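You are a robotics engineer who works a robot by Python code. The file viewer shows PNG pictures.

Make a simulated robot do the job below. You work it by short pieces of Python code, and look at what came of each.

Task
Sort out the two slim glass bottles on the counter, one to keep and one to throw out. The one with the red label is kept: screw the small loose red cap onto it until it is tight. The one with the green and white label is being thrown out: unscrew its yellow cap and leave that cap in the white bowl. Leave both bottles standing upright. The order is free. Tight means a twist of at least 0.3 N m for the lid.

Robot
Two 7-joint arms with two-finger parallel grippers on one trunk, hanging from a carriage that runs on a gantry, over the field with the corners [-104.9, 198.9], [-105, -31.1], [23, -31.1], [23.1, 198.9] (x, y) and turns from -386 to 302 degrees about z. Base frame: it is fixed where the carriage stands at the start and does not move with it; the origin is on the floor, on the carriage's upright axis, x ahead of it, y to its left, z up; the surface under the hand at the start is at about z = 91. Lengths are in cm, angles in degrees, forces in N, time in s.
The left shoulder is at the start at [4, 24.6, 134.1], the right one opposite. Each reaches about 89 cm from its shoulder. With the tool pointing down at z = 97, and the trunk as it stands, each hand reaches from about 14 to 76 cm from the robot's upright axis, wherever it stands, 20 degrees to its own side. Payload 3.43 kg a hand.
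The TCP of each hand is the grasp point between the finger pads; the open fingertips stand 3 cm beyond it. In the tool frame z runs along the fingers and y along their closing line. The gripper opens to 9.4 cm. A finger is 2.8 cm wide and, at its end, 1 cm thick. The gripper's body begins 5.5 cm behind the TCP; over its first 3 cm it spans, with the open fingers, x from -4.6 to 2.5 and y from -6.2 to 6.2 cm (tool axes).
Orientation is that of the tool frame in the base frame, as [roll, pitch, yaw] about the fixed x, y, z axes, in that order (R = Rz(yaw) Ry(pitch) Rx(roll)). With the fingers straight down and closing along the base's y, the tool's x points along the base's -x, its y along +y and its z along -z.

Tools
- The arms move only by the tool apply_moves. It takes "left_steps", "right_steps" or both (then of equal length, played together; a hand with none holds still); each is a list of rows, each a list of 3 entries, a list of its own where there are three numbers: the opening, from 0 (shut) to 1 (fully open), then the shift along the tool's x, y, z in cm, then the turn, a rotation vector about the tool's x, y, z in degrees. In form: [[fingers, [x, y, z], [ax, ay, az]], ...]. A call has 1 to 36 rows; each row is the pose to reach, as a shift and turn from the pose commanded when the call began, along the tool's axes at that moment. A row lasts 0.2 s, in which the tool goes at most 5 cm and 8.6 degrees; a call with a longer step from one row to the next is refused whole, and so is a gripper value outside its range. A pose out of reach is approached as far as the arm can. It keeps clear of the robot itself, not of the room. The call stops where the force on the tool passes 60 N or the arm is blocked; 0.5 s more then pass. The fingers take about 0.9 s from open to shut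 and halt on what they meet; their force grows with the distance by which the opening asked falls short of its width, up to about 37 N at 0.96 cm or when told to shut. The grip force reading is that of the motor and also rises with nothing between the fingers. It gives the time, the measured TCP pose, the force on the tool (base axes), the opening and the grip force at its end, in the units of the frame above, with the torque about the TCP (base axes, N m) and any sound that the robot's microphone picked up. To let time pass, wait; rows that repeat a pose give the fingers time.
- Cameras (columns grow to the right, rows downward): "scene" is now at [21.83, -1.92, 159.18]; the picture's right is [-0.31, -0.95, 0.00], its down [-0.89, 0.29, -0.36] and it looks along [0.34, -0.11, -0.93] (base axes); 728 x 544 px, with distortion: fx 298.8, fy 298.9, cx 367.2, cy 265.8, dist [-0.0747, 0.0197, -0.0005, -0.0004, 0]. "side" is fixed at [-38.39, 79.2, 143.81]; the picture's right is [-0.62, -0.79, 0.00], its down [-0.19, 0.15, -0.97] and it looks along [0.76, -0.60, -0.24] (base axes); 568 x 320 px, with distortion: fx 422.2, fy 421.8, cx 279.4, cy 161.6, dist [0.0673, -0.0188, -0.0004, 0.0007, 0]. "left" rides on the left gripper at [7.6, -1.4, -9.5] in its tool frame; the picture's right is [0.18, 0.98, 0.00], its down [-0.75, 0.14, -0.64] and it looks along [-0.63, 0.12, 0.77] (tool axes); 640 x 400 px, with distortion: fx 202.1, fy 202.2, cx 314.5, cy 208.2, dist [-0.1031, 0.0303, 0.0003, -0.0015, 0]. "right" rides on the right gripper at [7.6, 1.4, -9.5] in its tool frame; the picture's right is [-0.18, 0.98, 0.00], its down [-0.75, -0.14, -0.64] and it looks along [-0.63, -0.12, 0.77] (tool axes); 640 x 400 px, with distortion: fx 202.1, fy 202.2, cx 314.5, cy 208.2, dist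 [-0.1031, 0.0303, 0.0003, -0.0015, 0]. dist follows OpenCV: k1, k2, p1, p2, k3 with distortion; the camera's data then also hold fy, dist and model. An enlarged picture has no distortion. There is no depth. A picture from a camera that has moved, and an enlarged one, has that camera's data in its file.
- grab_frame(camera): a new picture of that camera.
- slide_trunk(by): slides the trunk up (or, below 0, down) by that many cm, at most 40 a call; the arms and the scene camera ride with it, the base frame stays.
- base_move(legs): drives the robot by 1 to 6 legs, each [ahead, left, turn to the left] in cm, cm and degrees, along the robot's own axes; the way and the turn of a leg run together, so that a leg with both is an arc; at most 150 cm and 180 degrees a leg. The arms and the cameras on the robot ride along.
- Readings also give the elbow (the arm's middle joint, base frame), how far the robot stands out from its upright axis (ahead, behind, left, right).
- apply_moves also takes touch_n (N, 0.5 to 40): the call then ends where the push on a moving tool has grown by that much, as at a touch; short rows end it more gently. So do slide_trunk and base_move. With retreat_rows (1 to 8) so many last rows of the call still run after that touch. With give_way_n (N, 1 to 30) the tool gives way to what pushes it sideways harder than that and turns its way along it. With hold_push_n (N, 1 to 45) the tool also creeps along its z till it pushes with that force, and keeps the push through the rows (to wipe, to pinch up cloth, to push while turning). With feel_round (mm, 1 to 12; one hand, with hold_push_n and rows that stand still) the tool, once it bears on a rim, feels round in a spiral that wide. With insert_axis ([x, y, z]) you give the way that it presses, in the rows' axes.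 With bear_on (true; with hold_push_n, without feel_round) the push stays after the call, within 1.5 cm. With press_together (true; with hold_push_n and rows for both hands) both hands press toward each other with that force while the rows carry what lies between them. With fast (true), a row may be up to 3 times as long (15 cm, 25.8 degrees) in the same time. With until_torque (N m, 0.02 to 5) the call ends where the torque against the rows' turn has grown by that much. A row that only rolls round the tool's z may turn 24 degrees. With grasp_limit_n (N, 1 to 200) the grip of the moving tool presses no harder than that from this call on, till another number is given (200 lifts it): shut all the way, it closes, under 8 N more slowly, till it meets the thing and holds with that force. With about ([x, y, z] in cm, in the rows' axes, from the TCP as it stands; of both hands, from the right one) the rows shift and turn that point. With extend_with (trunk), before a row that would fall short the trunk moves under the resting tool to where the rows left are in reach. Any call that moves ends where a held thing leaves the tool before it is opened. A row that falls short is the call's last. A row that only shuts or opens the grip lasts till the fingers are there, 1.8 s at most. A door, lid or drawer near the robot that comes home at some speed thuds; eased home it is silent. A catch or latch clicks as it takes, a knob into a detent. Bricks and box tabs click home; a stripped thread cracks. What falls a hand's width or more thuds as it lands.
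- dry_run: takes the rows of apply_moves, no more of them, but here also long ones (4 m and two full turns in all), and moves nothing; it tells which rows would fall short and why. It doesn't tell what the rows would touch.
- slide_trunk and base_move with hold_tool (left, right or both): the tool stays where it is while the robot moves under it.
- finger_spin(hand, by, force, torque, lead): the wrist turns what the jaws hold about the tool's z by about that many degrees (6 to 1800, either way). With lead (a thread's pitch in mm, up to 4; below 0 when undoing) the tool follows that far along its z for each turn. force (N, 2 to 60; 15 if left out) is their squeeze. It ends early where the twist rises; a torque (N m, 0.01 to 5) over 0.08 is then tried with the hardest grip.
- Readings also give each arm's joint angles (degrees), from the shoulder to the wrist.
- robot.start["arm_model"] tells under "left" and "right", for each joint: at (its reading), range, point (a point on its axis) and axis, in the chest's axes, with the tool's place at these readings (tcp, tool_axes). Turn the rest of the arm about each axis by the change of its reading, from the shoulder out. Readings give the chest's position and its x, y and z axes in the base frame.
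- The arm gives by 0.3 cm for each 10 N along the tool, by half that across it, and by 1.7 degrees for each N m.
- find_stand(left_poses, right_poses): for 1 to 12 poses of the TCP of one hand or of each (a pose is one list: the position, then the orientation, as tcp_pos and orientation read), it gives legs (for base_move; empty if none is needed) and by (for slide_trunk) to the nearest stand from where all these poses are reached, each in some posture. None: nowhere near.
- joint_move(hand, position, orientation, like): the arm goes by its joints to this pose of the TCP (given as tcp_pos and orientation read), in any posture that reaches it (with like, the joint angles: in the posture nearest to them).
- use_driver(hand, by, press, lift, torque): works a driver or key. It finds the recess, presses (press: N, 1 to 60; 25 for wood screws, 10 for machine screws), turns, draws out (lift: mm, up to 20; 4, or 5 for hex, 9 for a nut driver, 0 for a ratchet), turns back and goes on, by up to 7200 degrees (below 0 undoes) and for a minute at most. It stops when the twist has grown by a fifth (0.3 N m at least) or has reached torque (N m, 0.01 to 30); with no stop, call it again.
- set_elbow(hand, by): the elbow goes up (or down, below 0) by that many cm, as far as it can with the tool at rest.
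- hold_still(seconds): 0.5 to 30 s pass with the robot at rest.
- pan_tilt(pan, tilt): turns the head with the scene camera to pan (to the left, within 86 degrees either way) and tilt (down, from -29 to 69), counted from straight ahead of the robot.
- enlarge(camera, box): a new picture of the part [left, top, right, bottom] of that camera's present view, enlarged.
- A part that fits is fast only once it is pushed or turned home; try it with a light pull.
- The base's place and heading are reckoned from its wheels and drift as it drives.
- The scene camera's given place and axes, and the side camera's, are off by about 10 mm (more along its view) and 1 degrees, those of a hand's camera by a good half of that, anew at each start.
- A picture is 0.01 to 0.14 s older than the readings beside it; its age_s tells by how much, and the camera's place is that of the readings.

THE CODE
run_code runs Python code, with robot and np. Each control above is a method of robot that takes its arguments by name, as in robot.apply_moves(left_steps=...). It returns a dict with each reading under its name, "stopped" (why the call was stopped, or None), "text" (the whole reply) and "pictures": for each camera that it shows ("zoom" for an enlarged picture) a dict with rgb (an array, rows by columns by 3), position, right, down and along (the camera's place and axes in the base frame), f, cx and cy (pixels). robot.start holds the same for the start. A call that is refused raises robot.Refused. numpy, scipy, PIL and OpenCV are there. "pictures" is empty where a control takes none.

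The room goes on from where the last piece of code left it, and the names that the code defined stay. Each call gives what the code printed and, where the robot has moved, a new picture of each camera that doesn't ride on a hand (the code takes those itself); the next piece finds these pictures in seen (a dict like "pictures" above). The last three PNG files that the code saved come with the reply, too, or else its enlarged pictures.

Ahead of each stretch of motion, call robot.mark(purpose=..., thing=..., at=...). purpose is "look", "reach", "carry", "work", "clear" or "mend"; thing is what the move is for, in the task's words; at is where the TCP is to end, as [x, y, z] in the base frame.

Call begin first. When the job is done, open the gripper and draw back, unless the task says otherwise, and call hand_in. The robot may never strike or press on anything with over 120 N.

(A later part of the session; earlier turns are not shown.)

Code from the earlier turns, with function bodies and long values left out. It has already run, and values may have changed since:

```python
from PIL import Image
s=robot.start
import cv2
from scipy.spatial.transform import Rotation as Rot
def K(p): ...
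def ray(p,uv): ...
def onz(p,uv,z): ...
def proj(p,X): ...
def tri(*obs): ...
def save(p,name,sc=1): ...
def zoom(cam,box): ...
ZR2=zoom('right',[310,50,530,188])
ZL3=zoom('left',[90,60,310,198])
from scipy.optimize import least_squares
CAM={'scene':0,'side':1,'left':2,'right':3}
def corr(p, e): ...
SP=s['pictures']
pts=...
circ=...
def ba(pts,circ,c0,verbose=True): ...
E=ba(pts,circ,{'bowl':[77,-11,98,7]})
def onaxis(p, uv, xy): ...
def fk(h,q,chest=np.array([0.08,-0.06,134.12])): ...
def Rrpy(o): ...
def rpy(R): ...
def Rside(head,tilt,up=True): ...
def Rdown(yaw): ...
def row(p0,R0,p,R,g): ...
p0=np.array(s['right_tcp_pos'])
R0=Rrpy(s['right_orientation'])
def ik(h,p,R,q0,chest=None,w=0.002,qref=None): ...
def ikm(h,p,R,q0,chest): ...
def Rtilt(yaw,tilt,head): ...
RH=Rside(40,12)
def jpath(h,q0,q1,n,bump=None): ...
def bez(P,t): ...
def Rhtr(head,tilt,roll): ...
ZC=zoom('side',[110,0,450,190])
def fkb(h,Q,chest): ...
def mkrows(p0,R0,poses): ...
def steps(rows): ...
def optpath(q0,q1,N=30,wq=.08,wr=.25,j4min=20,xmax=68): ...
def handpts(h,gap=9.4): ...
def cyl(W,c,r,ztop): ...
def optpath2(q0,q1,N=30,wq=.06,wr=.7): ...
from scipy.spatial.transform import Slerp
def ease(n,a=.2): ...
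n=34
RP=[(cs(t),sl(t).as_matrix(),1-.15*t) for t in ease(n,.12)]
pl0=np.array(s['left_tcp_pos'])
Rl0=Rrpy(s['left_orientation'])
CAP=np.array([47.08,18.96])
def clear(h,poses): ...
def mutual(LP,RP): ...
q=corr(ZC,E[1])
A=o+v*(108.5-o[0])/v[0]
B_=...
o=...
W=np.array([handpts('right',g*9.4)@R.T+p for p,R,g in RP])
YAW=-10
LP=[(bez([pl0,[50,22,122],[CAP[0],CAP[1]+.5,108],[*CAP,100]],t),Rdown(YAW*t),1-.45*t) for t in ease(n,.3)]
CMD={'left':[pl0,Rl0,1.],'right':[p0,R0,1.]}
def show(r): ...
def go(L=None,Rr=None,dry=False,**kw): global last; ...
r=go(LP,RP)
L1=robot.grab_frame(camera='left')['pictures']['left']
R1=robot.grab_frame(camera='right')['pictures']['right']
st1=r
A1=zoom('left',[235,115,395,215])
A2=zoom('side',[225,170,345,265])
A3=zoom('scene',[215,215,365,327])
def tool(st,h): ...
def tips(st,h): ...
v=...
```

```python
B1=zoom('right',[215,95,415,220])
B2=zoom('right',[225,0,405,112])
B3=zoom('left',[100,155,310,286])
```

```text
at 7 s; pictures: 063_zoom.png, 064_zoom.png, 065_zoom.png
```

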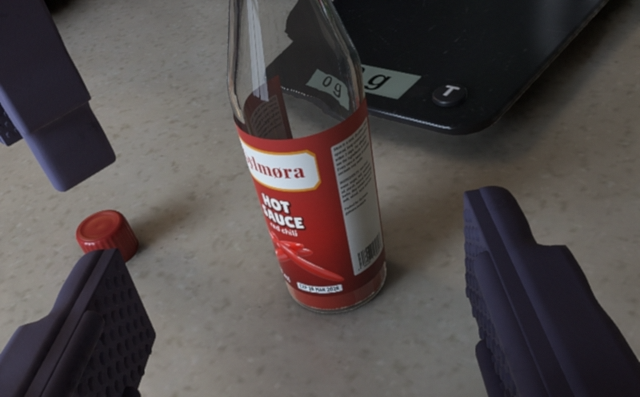

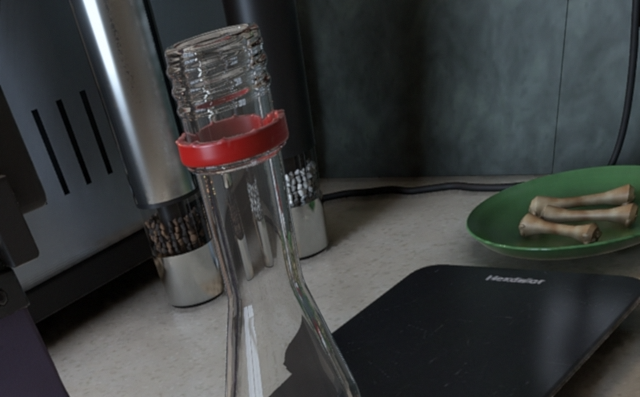

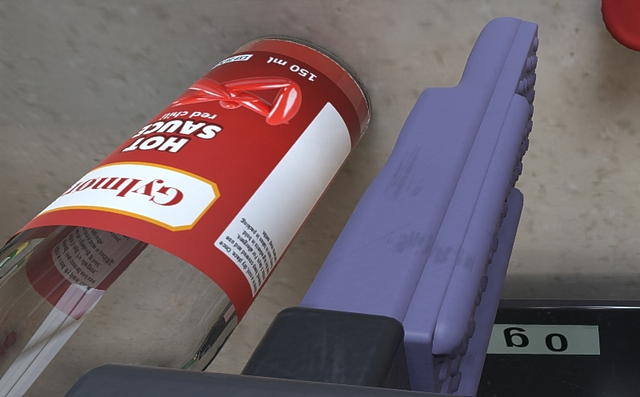

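```python
C1=zoom('side',[235,215,300,260])
C2=zoom('side',[275,172,345,228])
C3=zoom('scene',[285,240,395,322])
for z in (C1,C2,C3): print(z['f'])
```

```text
3005.4
2405.1
1963.7
at 7 s; pictures: 066_zoom.png, 067_zoom.png, 068_zoom.png
```

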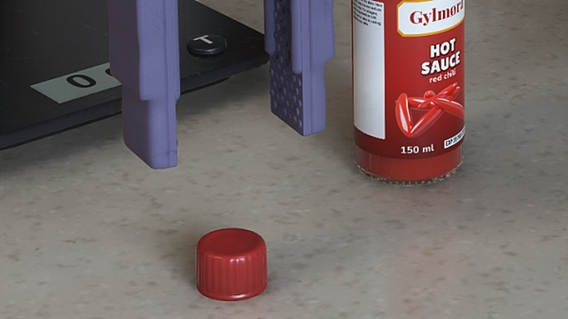

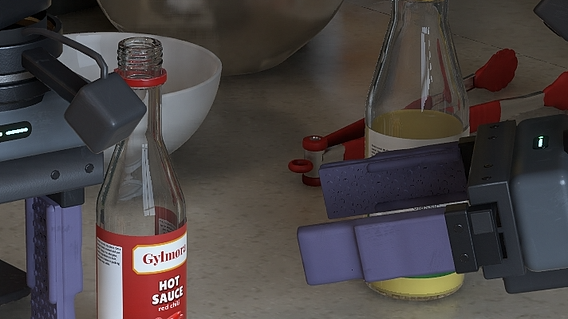

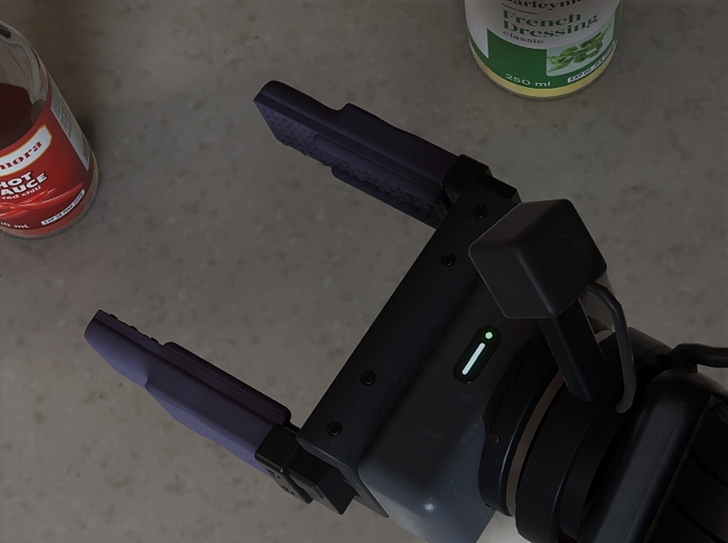

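```python
def u15(u,v): return ((u+.5)/1.5-.5,(v+.5)/1.5-.5)
st0=s
pts['T']+=[('right',B1,(450,93)),('scene',A3,(285,43)),('side',C1,(207,43))]
pts['d1']+=[('right',B1,(397,99)),('scene',A3,(244,78))];pts['d4']+=[('right',B1,(421,76)),('scene',A3,(235,40))]
pts['d2']+=[('left',B3,(598,325)),('scene',A3,(131,108))];pts['d3']+=[('left',B3,(600,355)),('scene',A3,(124,70)),('side',C1,(30,86))]
pts['logo']+=[('right',B2,(515,280))]
pts['rneck']+=[('right',B2,(212,38)),('side',C2,(140,43)),('scene',A3,(267,94))]
pts['rcap']+=[('left',A1,(312,168)),('side',C1,(231,241)),('right',B1,(101,224)),('scene',A3,(141,386))]
pts['lab1']=[('left',B3,(328,101)),('side',C1,(385,139))]
TF=[('left',st1,('tip',1,-1),'left',A1,(162,181)),('left',st1,('tip',1,1),'left',A1,(496,240)),('left',st1,('tip',-1,1),'left',A1,(445,371)),
('left',st1,('tip',1,-1),'side',C1,(304,136)),('left',st1,('tip',-1,-1),'side',C1,(271,111)),('left',st1,('tip',1,1),'side',C1,(177,165)),
('left',st0,('tip',1,-1),'left',ZL3,(440,275)),('left',st0,('tip',1,1),'left',SP['left'],u15(589,271)),
('right',st1,('tip',1,-1),'right',B1,(117,248)),('right',st1,('tip',1,1),'right',B1,(464,191)),('right',st1,('tip',-1,-1),'right',B1,(155,336)),
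('right',st1,('tip',1,-1),'scene',C3,(100,309)),('right',st1,('tip',1,1),'scene',C3,(254,99)),('right',st1,('tip',-1,1),'scene',C3,(278,139)),
('right',st1,('tip',1,1),'side',C2,(319,170)),('right',st1,('tip',-1,1),'side',C2,(328,219)),('right',st0,('tip',1,1),'right',ZR2,(167,301))]
for i,uv in enumerate([(333,428),(367,378),(448,259),(480,212)]): TF.append(('right',st1,('screw',i),'scene',C3,uv))
for i,uv in enumerate([(268,412),(334,408),(524,391),(611,381)]): TF.append(('right',st1,('screw',i),'right',R1,u15(*uv)))
for i,uv in enumerate([(205,481),(344,495),(639,511),(733,514)]): TF.append(('left',st1,('screw',i),'left',L1,u15(*uv)))
TF+=[('left',st1,('screw',0),'side',C2,(88,168)),('left',st1,('screw',1),'side',C2,(55,175)),('left',st1,('screw',2),'side',A2,(182,119)),('left',st1,('screw',3),'side',A2,(164,124))]
G0=np.array([1.15,.15,3.,2.4,2.8,5.,-6.5])
def tpoint(G,k,gap):
    if k[0]=='tip': return np.array([k[1]*G[0],k[2]*(gap/2+G[1]),G[2]])
    return np.array([G[3],[-G[5],-G[4],G[4],G[5]][k[1]],G[6]])
def ba2():
    names=list(pts);X0=np.array([tri(*[(p,uv) for _,p,uv in pts[n]])[0] for n in names])
    x0=np.r_[np.zeros(24),G0,[78,-12,98,7.4],X0.ravel()];lab=[]
    def res(x):
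        E=x[:24].reshape(4,6);G=x[24:31];C=x[31:35];X=x[35:].reshape(-1,3);r=[];lab.clear()
        def one(c,p,uv,P,nm):
            q=corr(p,E[CAM[c]]);o,v=ray(q,uv);d=P-o;D=np.linalg.norm(d)
            sig=np.hypot(D*1.2/p['f'],0.04);e=np.cross(v,d);lab.append((nm,c,round(float(np.linalg.norm(e)),2),round(float(np.linalg.norm(e)/sig),1)));return list(e/sig)
        for i,n in enumerate(names):
            for c,p,uv in pts[n]: r+=one(c,p,uv,X[i],n)
        for h,st,k,c,p,uv in TF:
            tp,tR,g=tool(st,h);r+=one(c,p,uv,tp+tR@tpoint(G,k,g),(h,k))
        for c,p,uvs in circ['bowl']:
            q=corr(p,E[CAM[c]])
            for uv in uvs: r.append((np.linalg.norm(onz(q,uv,C[2])[:2]-C[:2])-C[3])/0.3)
        for i in range(4): r+=list(E[i]/((1 if i<2 else .55)*np.array([.7,.7,1.2,.7,.7,.7])))
        r+=list((G-G0)/np.array([.3,.2,.1,.4,1,1,1]))
        return np.array(r)
    o=least_squares(res,x0,loss='soft_l1',f_scale=2,max_nfev=25);x=o.x;res(x)
    print('cost',o.cost);print(x[:24].reshape(4,6));print('G',x[24:31],'bowl',x[31:35])
    W={n:x[35+3*i:38+3*i] for i,n in enumerate(names)};print(W);print([l for l in lab if l[3]>2])
    return x[:24].reshape(4,6),x[24:31],x[31:35],W
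E,G,BOWL,W=ba2()
```

```text
cost 30.82153619103579
[[ 1.1   0.52 -1.56 -0.25  0.39 -0.06]
 [-0.03 -0.34 -0.96 -0.33  0.08  0.58]
 [-0.27 -0.5   1.65  0.31  0.37 -0.16]
 [ 0.56  0.29 -0.63  0.01 -0.11 -0.51]]
G [ 1.37  0.1   2.98  2.42  2.16  3.92 -6.39] bowl [ 77.96 -12.17  97.8    7.44]
{'rcap': array([47.08, 18.81, 92.83]), 'rneck': array([ 51.02,   6.79, 109.25]), 'ytop': array([ 50.99, -13.11, 110.66]), 'T': array([63.44,  8.31, 93.  ]), 'd1': array([62.23, 10.85, 92.82]), 'd2': array([62.27, 16.82, 92.8 ]), 'd3': array([64.64, 16.8 , 92.84]), 'd4': array([64.63, 10.86, 92.84]), 'ring': array([ 66.57, -18.78,  92.53]), 'rivet': array([ 66.72, -20.18,  93.94]), 'logo': array([81.07, 13.87, 92.88]), 'lab1': array([49.95,  8.95, 93.22])}
[]
at 7 s; pictures: none, as the robot has not moved
```

```python
def overlay(p,c,circles,name,sc_=2,extra=()):
    q=corr(p,E[CAM[c]]);im=cv2.resize(np.ascontiguousarray(p['rgb']).astype(np.uint8),None,fx=sc_,fy=sc_,interpolation=cv2.INTER_CUBIC)
    a=np.linspace(0,2*np.pi,48,endpoint=False)
    for (x,y,z,r_) in circles:
        for u in proj(q,np.stack([x+r_*np.cos(a),y+r_*np.sin(a),z+0*a],1)):
            if np.abs(u).max()<5000: cv2.circle(im,(int(round((u[0]+.5)*sc_-.5)),int(round((u[1]+.5)*sc_-.5))),1,(0,255,0),-1)
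    for P in extra:
        u=proj(q,P)[0];cv2.drawMarker(im,(int(round((u[0]+.5)*sc_-.5)),int(round((u[1]+.5)*sc_-.5))),(0,255,255),0,10,1)
    Image.fromarray(im).save(name)
cc=[(47.08,18.81,92.83,1.15),(47.08,18.81,90.95,1.3),(51.02,6.79,109.25,1.0),(51.02,6.79,91.2,2.23),(51.02,6.79,99.2,2.23)]
overlay(A1,'left',cc,'a.png');overlay(C1,'side',cc,'b.png');overlay(B1,'right',cc,'c.png')
```

```text
at 7 s; pictures: a.png, b.png, c.png
```

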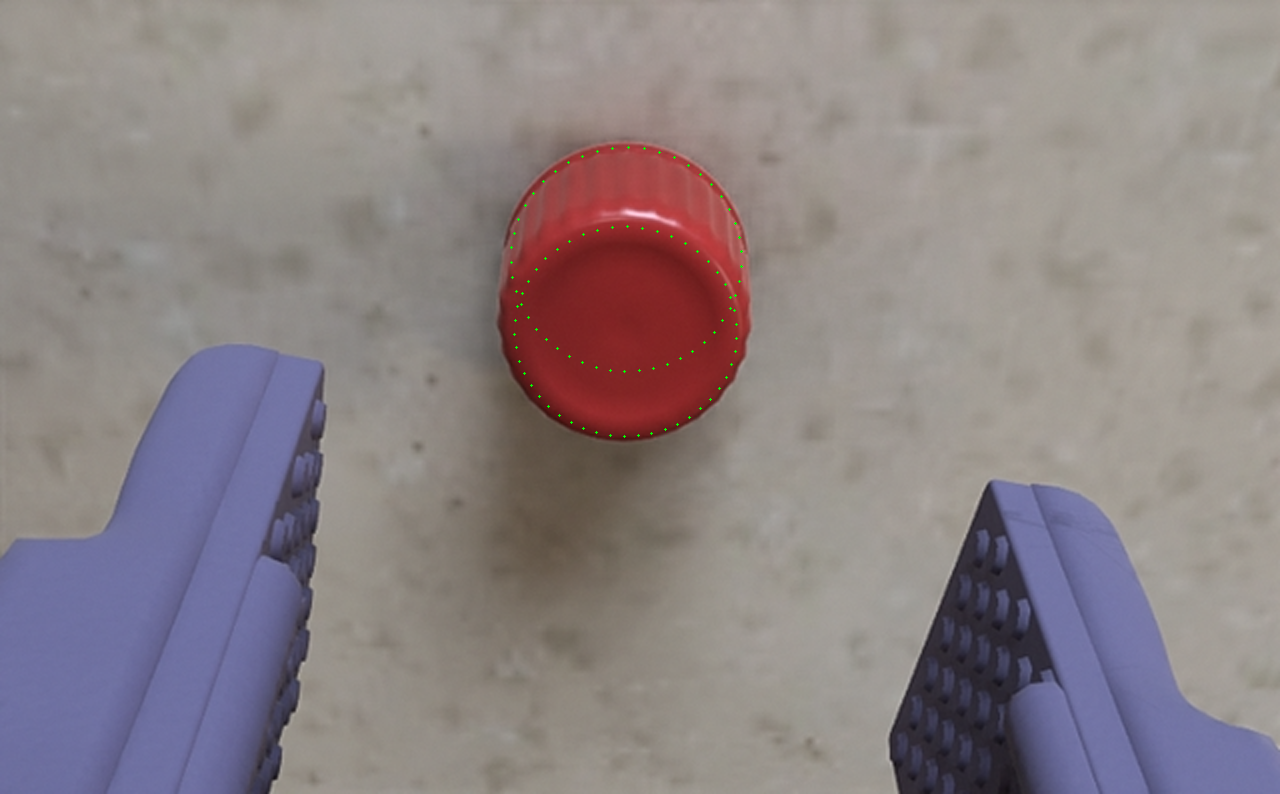

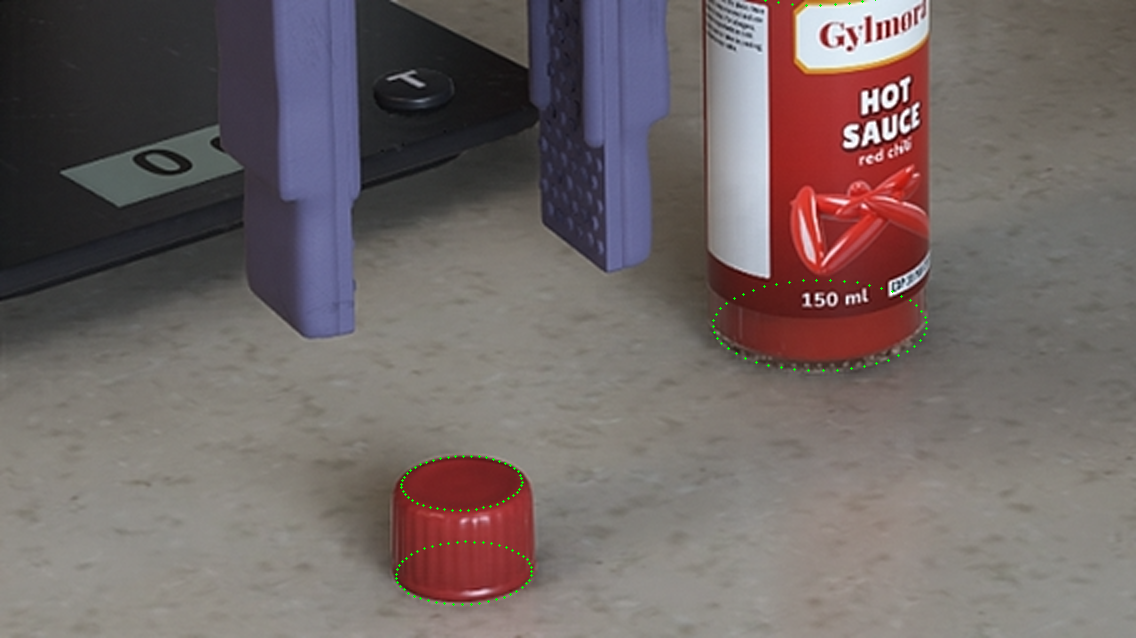

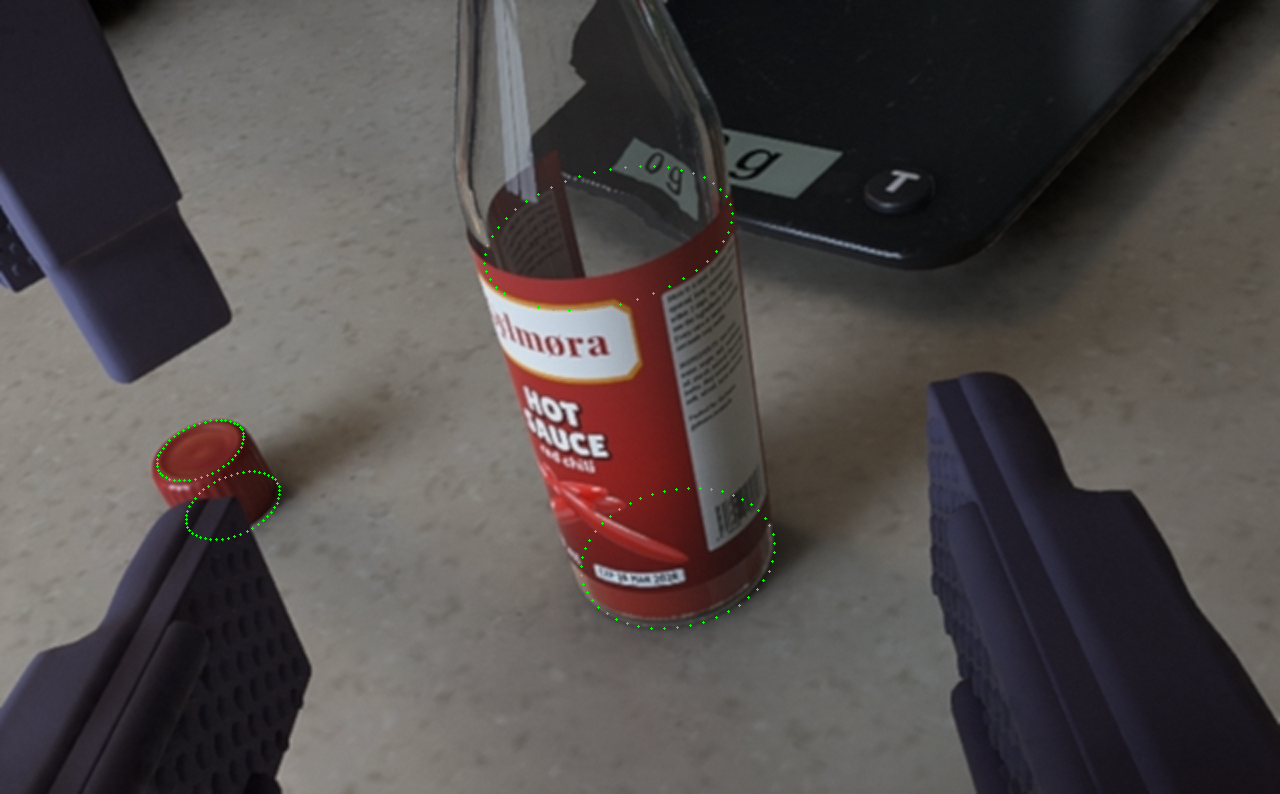

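```python
CAP=np.array([47.08,18.81]);RB=np.array([51.02,6.81]);YB=np.array([50.99,-13.11])
def sync(st,hs=('left','right')):
    for h in hs:
        p,R,g=tool(st,h);CMD[h][0]=p;CMD[h][1]=R
def line(h,p,R=None,g=None,n=6,via=(),a=.35):
    pa,Ra,ga=CMD[h];R=Ra if R is None else R;g=ga if g is None else g
    sl=Slerp([0,1],Rot.from_matrix([Ra,R]))
    return [(bez([pa,*via,p],t),sl(t).as_matrix(),ga+(g-ga)*t) for t in ease(n,a)]
sync(st1)
r=go(line('left',[*CAP,94.45],Rdown(YAW),.48,n=5));st2=r
D1=zoom('left',[235,115,395,215]);D2=zoom('side',[235,220,300,265])
tp,tR,g=tool(r,'left');c=tp+tR@[0,0,1.62]
cc=[(c[0],c[1],92.83,1.15),(c[0],c[1],90.95,1.3)]
ex=[tp+tR@tpoint(G,('tip',a,b),g) for a in(1,-1) for b in(1,-1)]
overlay(D1,'left',cc,'a.png',extra=ex);overlay(D2,'side',cc,'b.png',extra=ex)
```

```text
stopped None t 8.7
left tcp_pos=[46.99, 18.94, 94.22] orientation=[179.6, 0.1, 170.2] contact_force=[0.2, -0.9, 1.0] ft_torque=[-0.01, 0.03, 0.02] finger_gap=4.51 grip_force=0.0 joint angles=[94.7, 32.0, -121.2, 99.3, -61.2, -0.9, 146.3]
right tcp_pos=[41.91, -0.68, 100.9] orientation=[-178.3, -77.9, 38.3] contact_force=[-0.2, 0.3, -0.3] ft_torque=[0.01, 0.01, 0.01] finger_gap=8.2 grip_force=0.1 joint angles=[10.8, 39.7, -63.9, 121.6, 19.8, -22.1, -154.0]
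{"left joints allow a turn about the tool's z of": [330.0, -30.0], 'robot x, y, heading': [-0.14, 0.29, 0.1], 'chest position': [-0.02, -0.07, 134.07]}
at 9 s; pictures: scene, side, a.png, b.png
```

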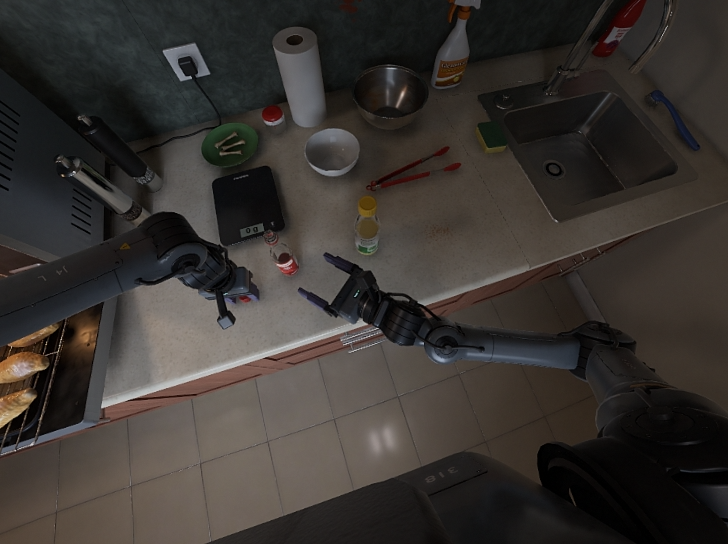

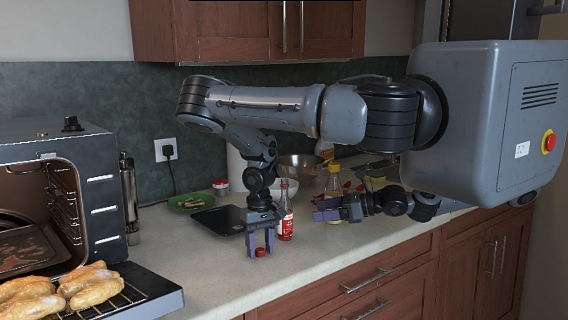

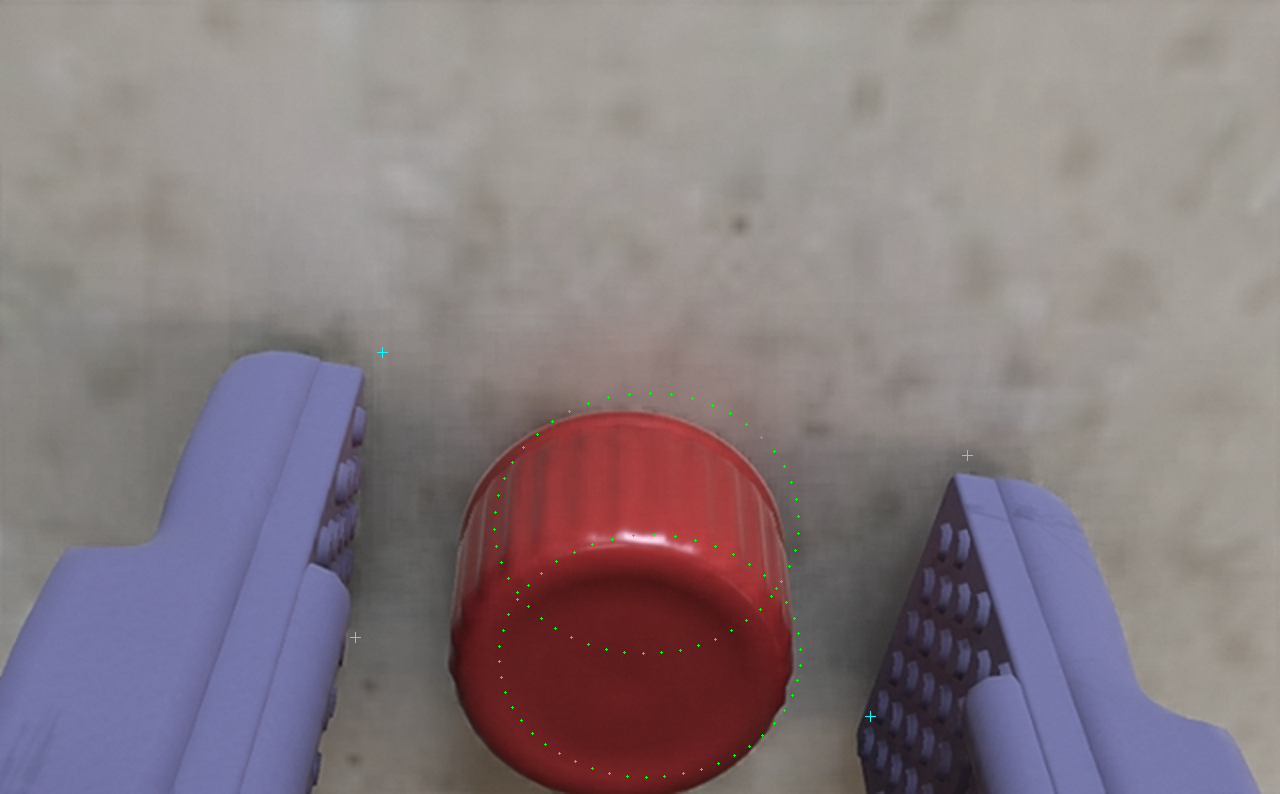

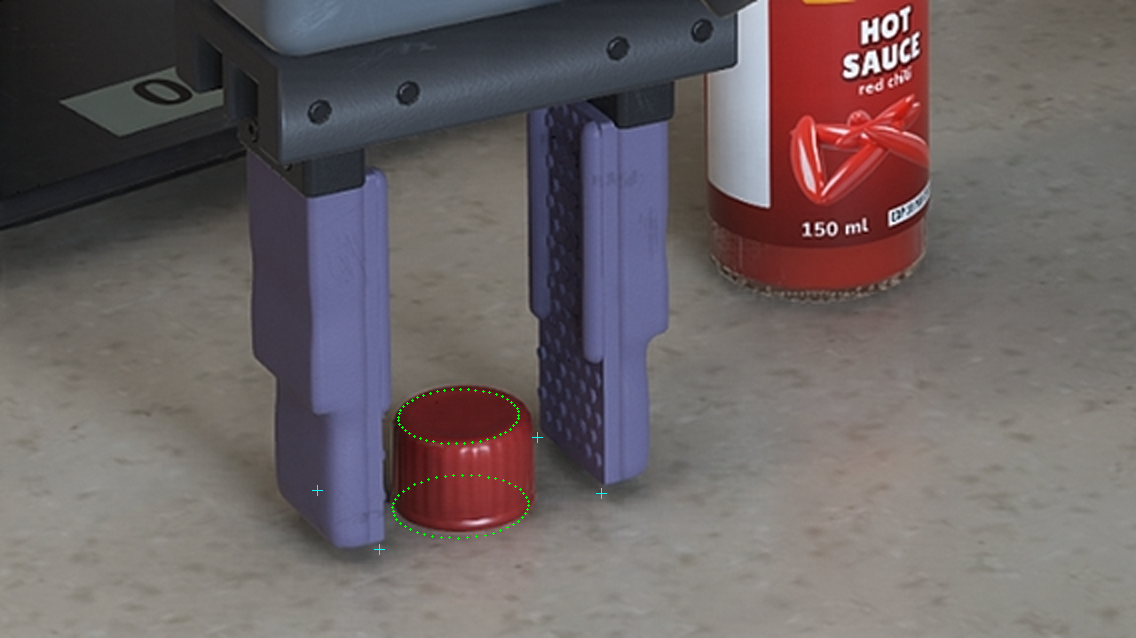

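```python
def camB(p):
    B=np.stack([p['right'],p['down'],p['along']],1).astype(float);U,_,Vt=np.linalg.svd(B);return U@Vt
for st,p in((st0,SP['left']),(st1,L1),(st2,D1)):
    tp,tR,g=tool(st,'left');print(tR.T@(p['position']-tp),np.degrees(Rot.from_matrix(tR.T@camB(p)).as_rotvec()),p['position'],np.degrees(Rot.from_matrix(camB(p)).as_rotvec()))
for st,p in((st0,SP['right']),(st1,R1)):
    tp,tR,g=tool(st,'right');print(tR.T@(p['position']-tp),np.degrees(Rot.from_matrix(tR.T@camB(p)).as_rotvec()))
a=corr(D1,E[2]);b=corr(D2,E[1])
t1=tri((a,(181,184)),(b,(303,241.5)));t2=tri((a,(478,237)),(b,(191,271)));ct=tri((a,(310.5,339)),(b,(231.5,205.5)))
print(t1,t2,ct)
ax=(t1[0]+t2[0])/2-Rdown(YAW)[:,0]*G[0];print('axis at tips',ax,'cap-axis (tool)',Rdown(YAW).T@(ct[0]-ax))
```

```text
[ 7.65 -1.3  -9.46] [-33.25 -27.67  75.96] [ 50.71  25.37 143.89] [ 95.22 114.63  41.68]
[ 7.65 -1.21 -9.37] [-33.25 -27.54  75.86] [ 39.53  19.02 109.47] [103.72 105.07  37.69]
[ 7.63 -1.33 -9.66] [-33.19 -27.68  75.91] [ 39.22  18.86 103.86] [103.56 104.83  38.58]
[ 7.8  1.4 -9.5] [-28.87 -34.76  96.26]
[ 7.7   1.48 -9.49] [-28.91 -34.83  96.05]
(array([45.3 , 16.72, 91.36]), [0.02, 0.02]) (array([46.13, 21.4 , 91.35]), [0.04, 0.04]) (array([47.15, 18.73, 92.8 ]), [0.02, 0.02])
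axis at tips [47.07 18.82 91.36] cap-axis (tool) [-0.09 -0.08 -1.45]
at 9 s; pictures: none, as the robot has not moved
```

```python
CMD['left'][0]=np.array([47.07,18.82,94.36]);CMD['left'][1]=Rdown(YAW)
pg=np.array([47.15,18.75,94.42])
r=go([(pg,Rdown(YAW),.36),(pg,Rdown(YAW),0)],grasp_limit_n=15)
if 2.2<r['left_finger_gap']<2.9:
    n=16
    top=np.r_[RB,113.7]
    LP=line('left',top,n=n,via=[[47.1,19,110],[47.3,18,116.5],[50,10,116]],a=.25)
    RP=[tuple(CMD['right'])]*4+line('right',np.r_[RB,97.5],RH,.72,n=n-4,via=[np.r_[RB,97.5]-6*RH[:,2]])
    print(clear('left',[(p,R,.29) for p,R,g in LP]),clear('right',RP),mutual([(p,R,.29) for p,R,g in LP],RP))
    print(np.array([p for p,_,_ in LP]))
    go(LP,RP,dry=True)
    D3=zoom('left',[235,135,395,235])
```

```text
stopped None t 10.4
left tcp_pos=[47.02, 18.75, 94.46] orientation=[179.6, 0.2, 170.2] contact_force=[-0.2, -0.3, -0.3] ft_torque=[0.03, 0.03, 0.0] finger_gap=2.67 grip_force=14.5 joint angles=[94.8, 31.8, -121.1, 99.3, -61.3, -0.8, 146.4]
right tcp_pos=[41.91, -0.68, 100.89] orientation=[-178.2, -77.9, 38.3] contact_force=[-0.1, -0.3, -0.3] ft_torque=[0.05, 0.07, 0.02] finger_gap=8.2 grip_force=0.1 joint angles=[10.8, 39.7, -63.9, 121.6, 19.8, -22.1, -154.0]
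{"left joints allow a turn about the tool's z of": [330.0, -30.0], 'robot x, y, heading': [-0.14, 0.29, 0.1], 'chest position': [-0.01, -0.07, 134.06]}
{'yel': np.float64(13.6), 'red': np.float64(1.2), 'z': np.float64(1.3), 'cab': np.float64(15.4)} {'yel': np.float64(6.1), 'red': np.float64(1.1), 'z': np.float64(3.1), 'cab': np.float64(28.8)} 3.5479974941377512
[[ 47.15  18.76  95.33]
 [ 47.15  18.78  97.81]
 [ 47.16  18.72 101.16]
 [ 47.23  18.51 104.58]
 [ 47.35  18.1  107.51]
 [ 47.55  17.48 109.9 ]
 [ 47.81  16.64 111.78]
 [ 48.15  15.6  113.2 ]
 [ 48.55  14.37 114.18]
 [ 48.99  13.01 114.76]
 [ 49.47  11.55 115.  ]
 [ 49.95  10.08 114.93]
 [ 50.41   8.69 114.62]
 [ 50.76   7.63 114.19]
 [ 50.96   7.01 113.83]
 [ 51.02   6.81 113.7 ]]
['n 16 len 29 max 3.4 rot 0 max 0.0 dv 0 max 0.0', 'n 16 len 12 max 1.4 rot 0 max 0.0 dv 0 max 0.0']
every row is in reach
at 10 s; pictures: scene, side, 075_zoom.png
```

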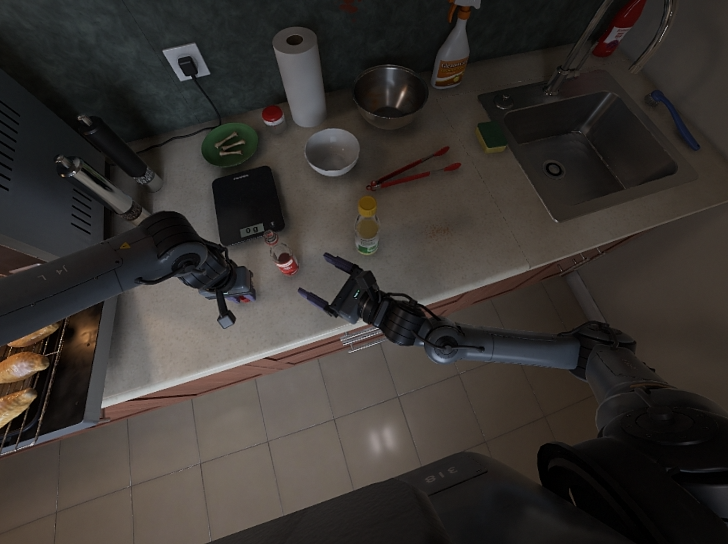

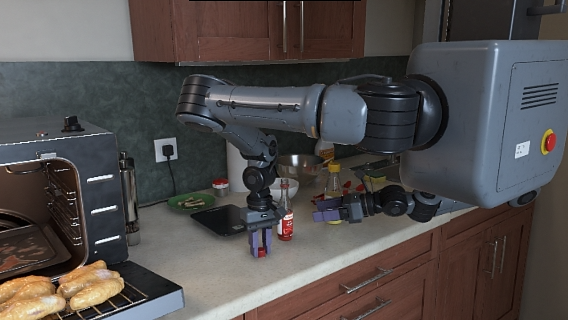

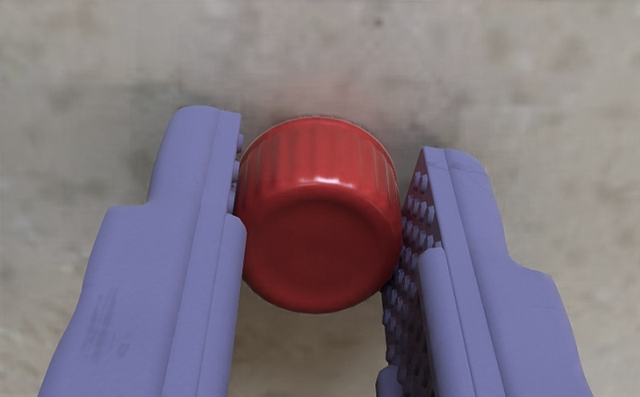

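```python
robot.mark(purpose='carry',thing='small loose red cap, onto the bottle with the red label (right hand takes hold of the bottle)',at=[51.02,6.81,112.0])
r=go(LP,RP);st3=r
F1=zoom('right',[215,95,415,220]);F2=zoom('side',[250,150,330,206]);F3=zoom('scene',[225,200,345,290])
cc=[(51.02,6.81,109.25,1.0),(51.02,6.81,91.2,2.3),(51.02,6.81,99.9,2.3)]
overlay(F1,'right',cc,'a.png');overlay(F2,'side',cc,'b.png');overlay(F3,'scene',cc,'c.png',1)
```

```text
stopped None t 14.2
left tcp_pos=[50.68, 6.86, 113.66] orientation=[179.6, 0.2, 170.2] contact_force=[0.0, -0.1, -0.4] ft_torque=[0.02, -0.03, -0.01] finger_gap=2.69 grip_force=14.4 joint angles=[113.9, 15.1, -113.2, 91.9, -72.9, 22.2, 155.6]
right tcp_pos=[51.07, 6.81, 97.61] orientation=[178.8, -77.9, 41.3] contact_force=[-1.6, -0.2, -0.5] ft_torque=[0.0, -0.02, -0.01] finger_gap=6.78 grip_force=0.0 joint angles=[21.3, 22.7, -63.9, 99.0, 13.8, -19.6, -151.1]
{"left joints allow a turn about the tool's z of": [340.0, -20.0], "right joints allow a turn about the tool's z of": [180.0, -70.0], 'robot x, y, heading': [-0.14, 0.29, 0.1], 'chest position': [-0.01, -0.07, 134.03]}
at 14 s; pictures: scene, side, a.png, b.png, c.png
```

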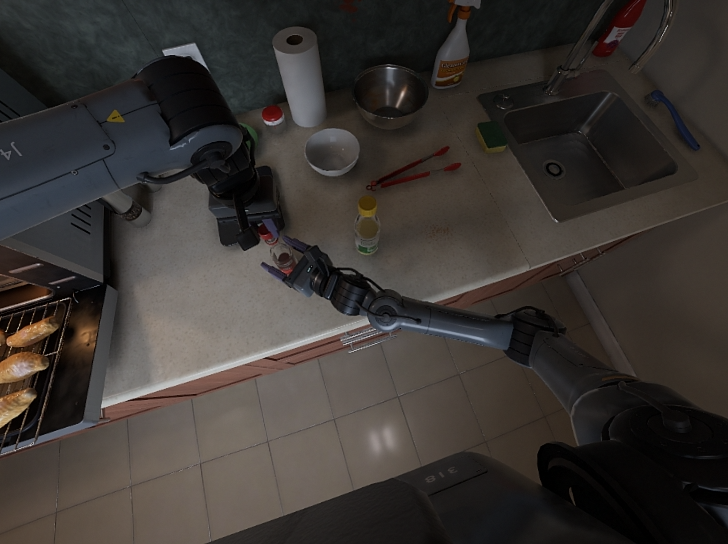

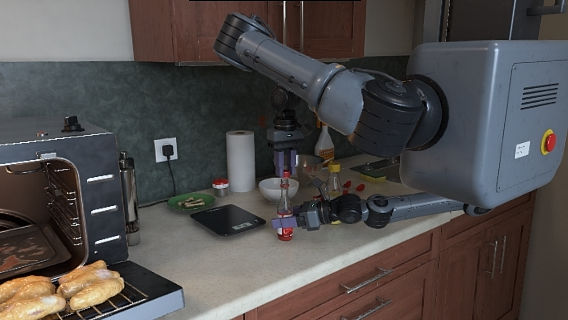

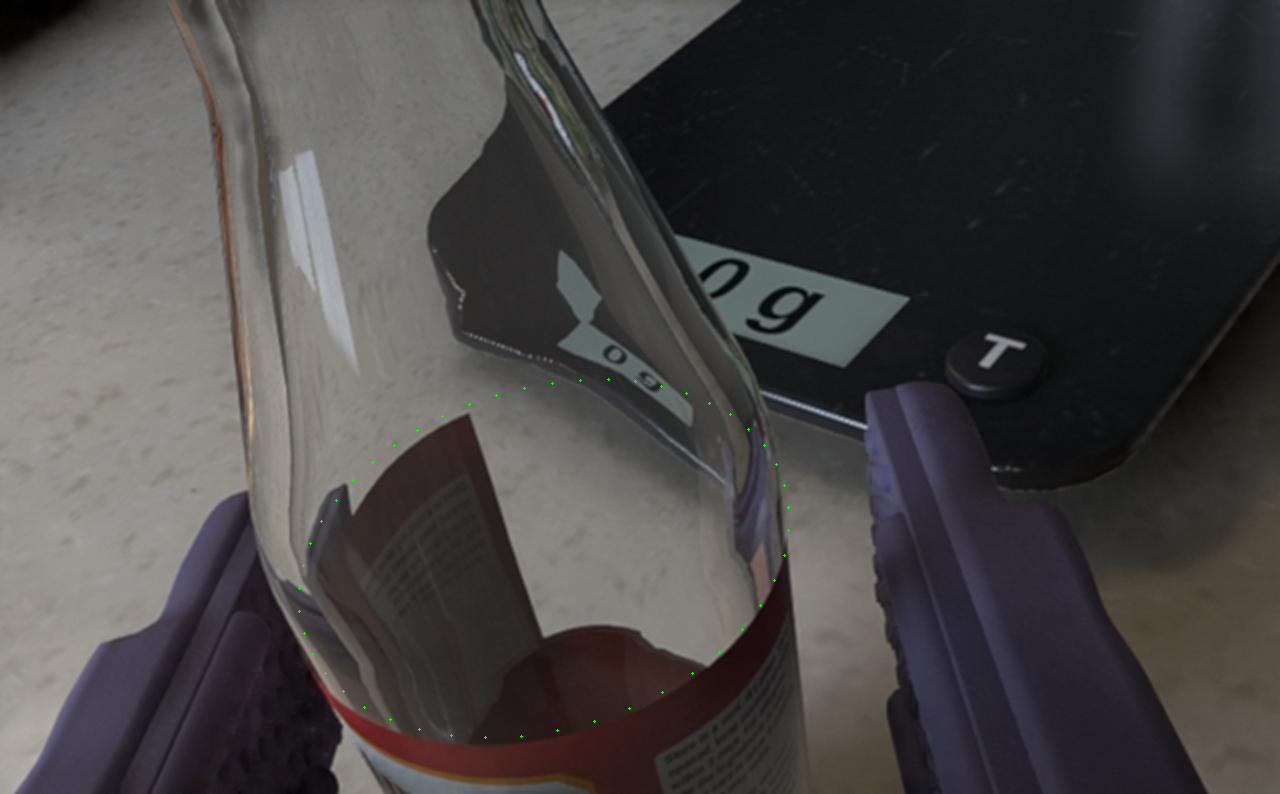

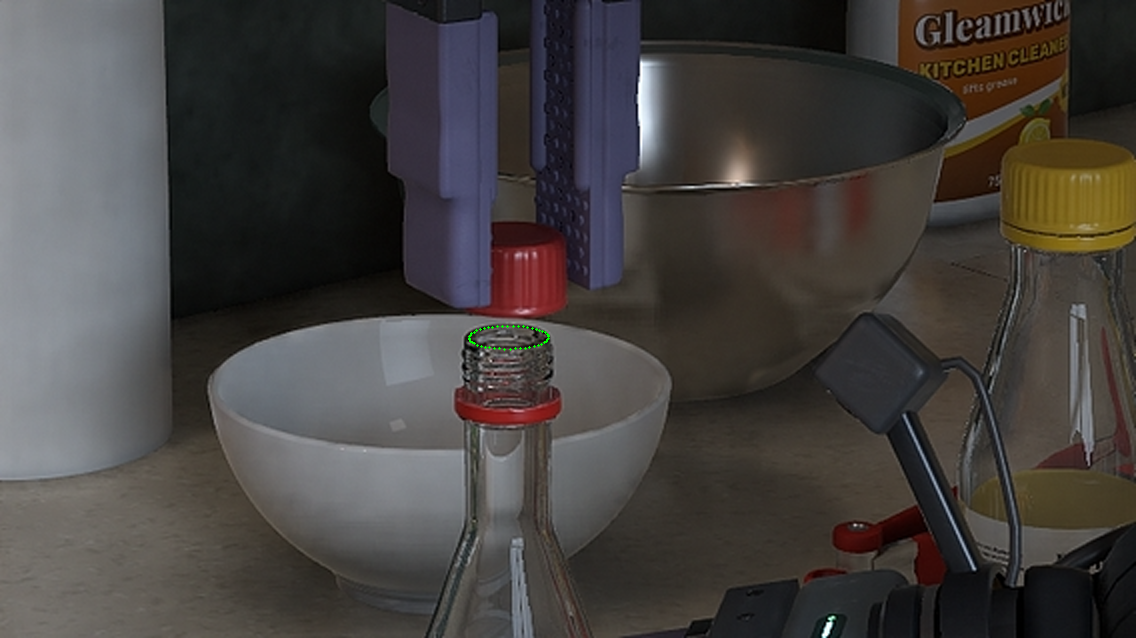

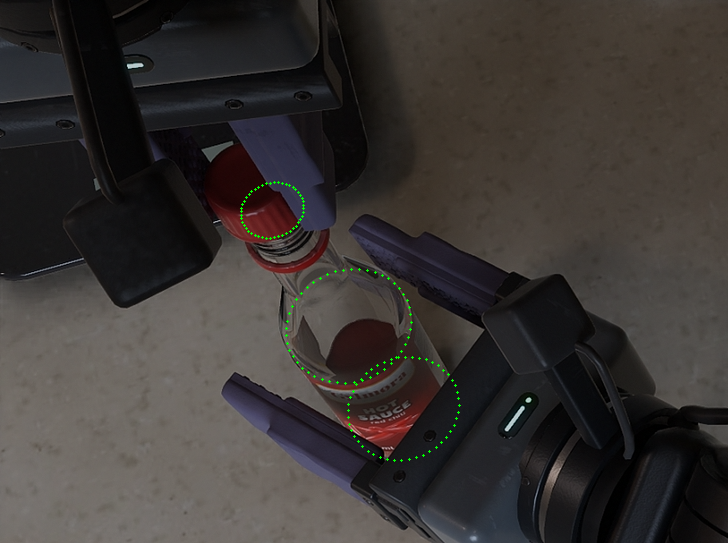

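```python
robot.mark(purpose='reach',thing='bottle with the red label (hold it)',at=[51.02,6.81,97.5])
pr=CMD['right'][0]
r=go(None,[(pr,RH,.6),(pr,RH,.52),(pr,RH,0)]);st4=r
H1=zoom('left',[235,115,395,215]);H2=zoom('side',[260,160,310,196]);H3=zoom('scene',[245,218,305,263])
for z in(H1,H2,H3):print(z['f'])
```

```text
stopped None t 15.8
left tcp_pos=[50.68, 6.88, 113.66] orientation=[179.6, 0.2, 170.2] contact_force=[-0.2, -0.5, 0.1] ft_torque=[0.01, -0.02, -0.03] finger_gap=2.69 grip_force=14.6 joint angles=[113.9, 15.1, -113.2, 91.9, -72.9, 22.2, 155.6]
right tcp_pos=[51.04, 6.86, 97.58] orientation=[178.7, -77.8, 40.9] contact_force=[0.6, 0.1, 0.4] ft_torque=[-0.01, 0.03, 0.0] finger_gap=4.91 grip_force=35.9 joint angles=[21.1, 22.5, -64.0, 99.0, 14.3, -19.8, -151.4]
{"right joints allow a turn about the tool's z of": [180.0, -70.0], 'robot x, y, heading': [-0.14, 0.29, 0.1], 'chest position': [-0.01, -0.07, 134.03]}
772.7
3738.3
3534.6
at 16 s; pictures: scene, side, 083_zoom.png, 084_zoom.png, 085_zoom.png
```

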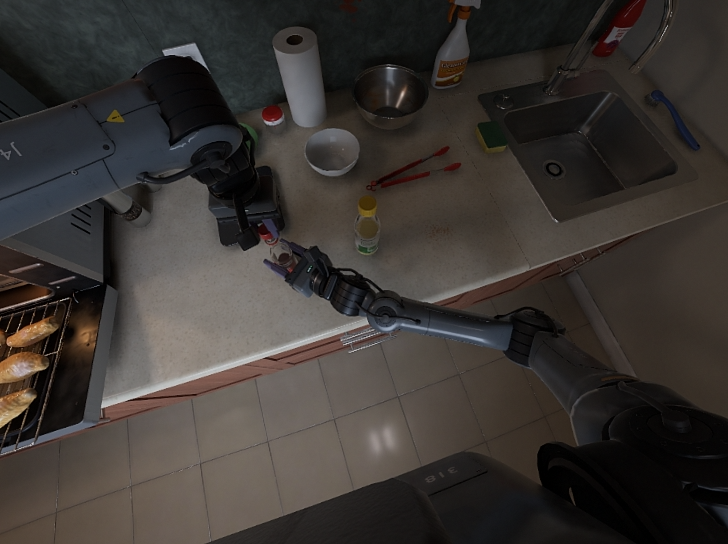

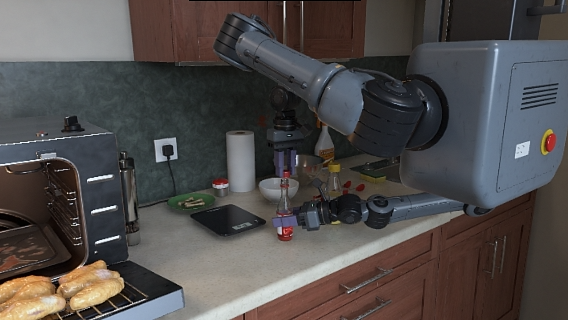

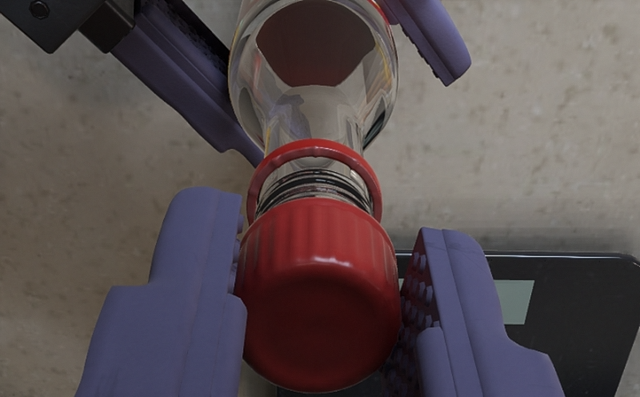

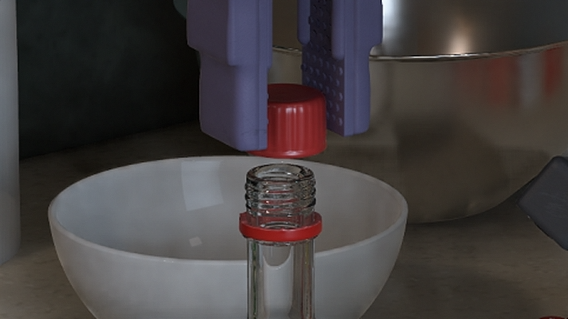

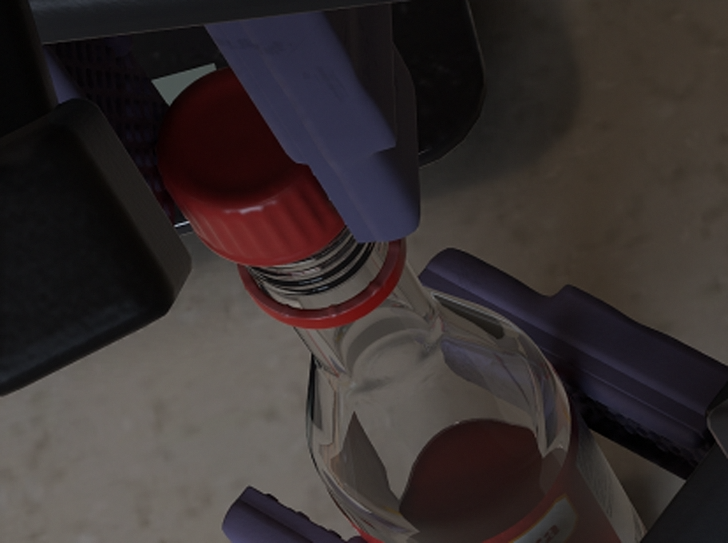

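```python
def fitcirc(obs,x0):
    a=np.linspace(0,2*np.pi,720)
    def f(x):
        P=np.stack([x[0]+x[3]*np.cos(a),x[1]+x[3]*np.sin(a),x[2]+0*a],1);r=[]
        for c,p,uvs in obs:
            q=corr(p,E[CAM[c]]);U=proj(q,P);sc_=np.linalg.norm(x[:3]-q['position'])/p['f']
            for uv in uvs:
                i=min(718,np.linalg.norm(U-uv,axis=1).argmin());t=U[i+1]-U[i];t/=np.linalg.norm(t);d=np.array(uv)-U[i]
                r.append((t[0]*d[1]-t[1]*d[0])*sc_)
        return np.array(r)
    o=least_squares(f,x0,diff_step=1e-5);return o.x,np.abs(o.fun).max()
cb,e1=fitcirc([('left',H1,[(250,226),(280,204),(317,197),(355,205),(385,233)]),('side',H2,[(326,148),(285,158.5),(250,154)]),('scene',H3,[(215,253),(263,266),(310,257),(343,230)])],[50.8,6.8,110.3,1.35])
rg_,e2=fitcirc([('left',H1,[(247,200),(262,163),(315,138),(365,160),(382,205)]),('side',H2,[(239.5,230),(281,241),(321,230)]),('scene',H3,[(262,310),(320,328),(375,307),(403,265)])],[51,6.8,107.3,1.35])
print(cb,e1,rg_,e2,'offset',rg_-cb)
print('neck top',onaxis(corr(H2,E[1]),(280,173),rg_[:2]))
cc=[cb,rg_,(cb[0],cb[1],cb[2]+1.8,1.15)]
overlay(H1,'left',cc,'a.png');overlay(H2,'side',cc,'b.png');overlay(H3,'scene',cc,'c.png',1.5)
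```

```text
[ 50.88   6.76 110.23   1.47] 0.14452964461156026 [ 51.05   6.76 107.41   1.38] 0.123005493100024 offset [ 0.16  0.   -2.82 -0.09]
neck top (-0.06, 109.24)
at 16 s; pictures: a.png, b.png, c.png
```

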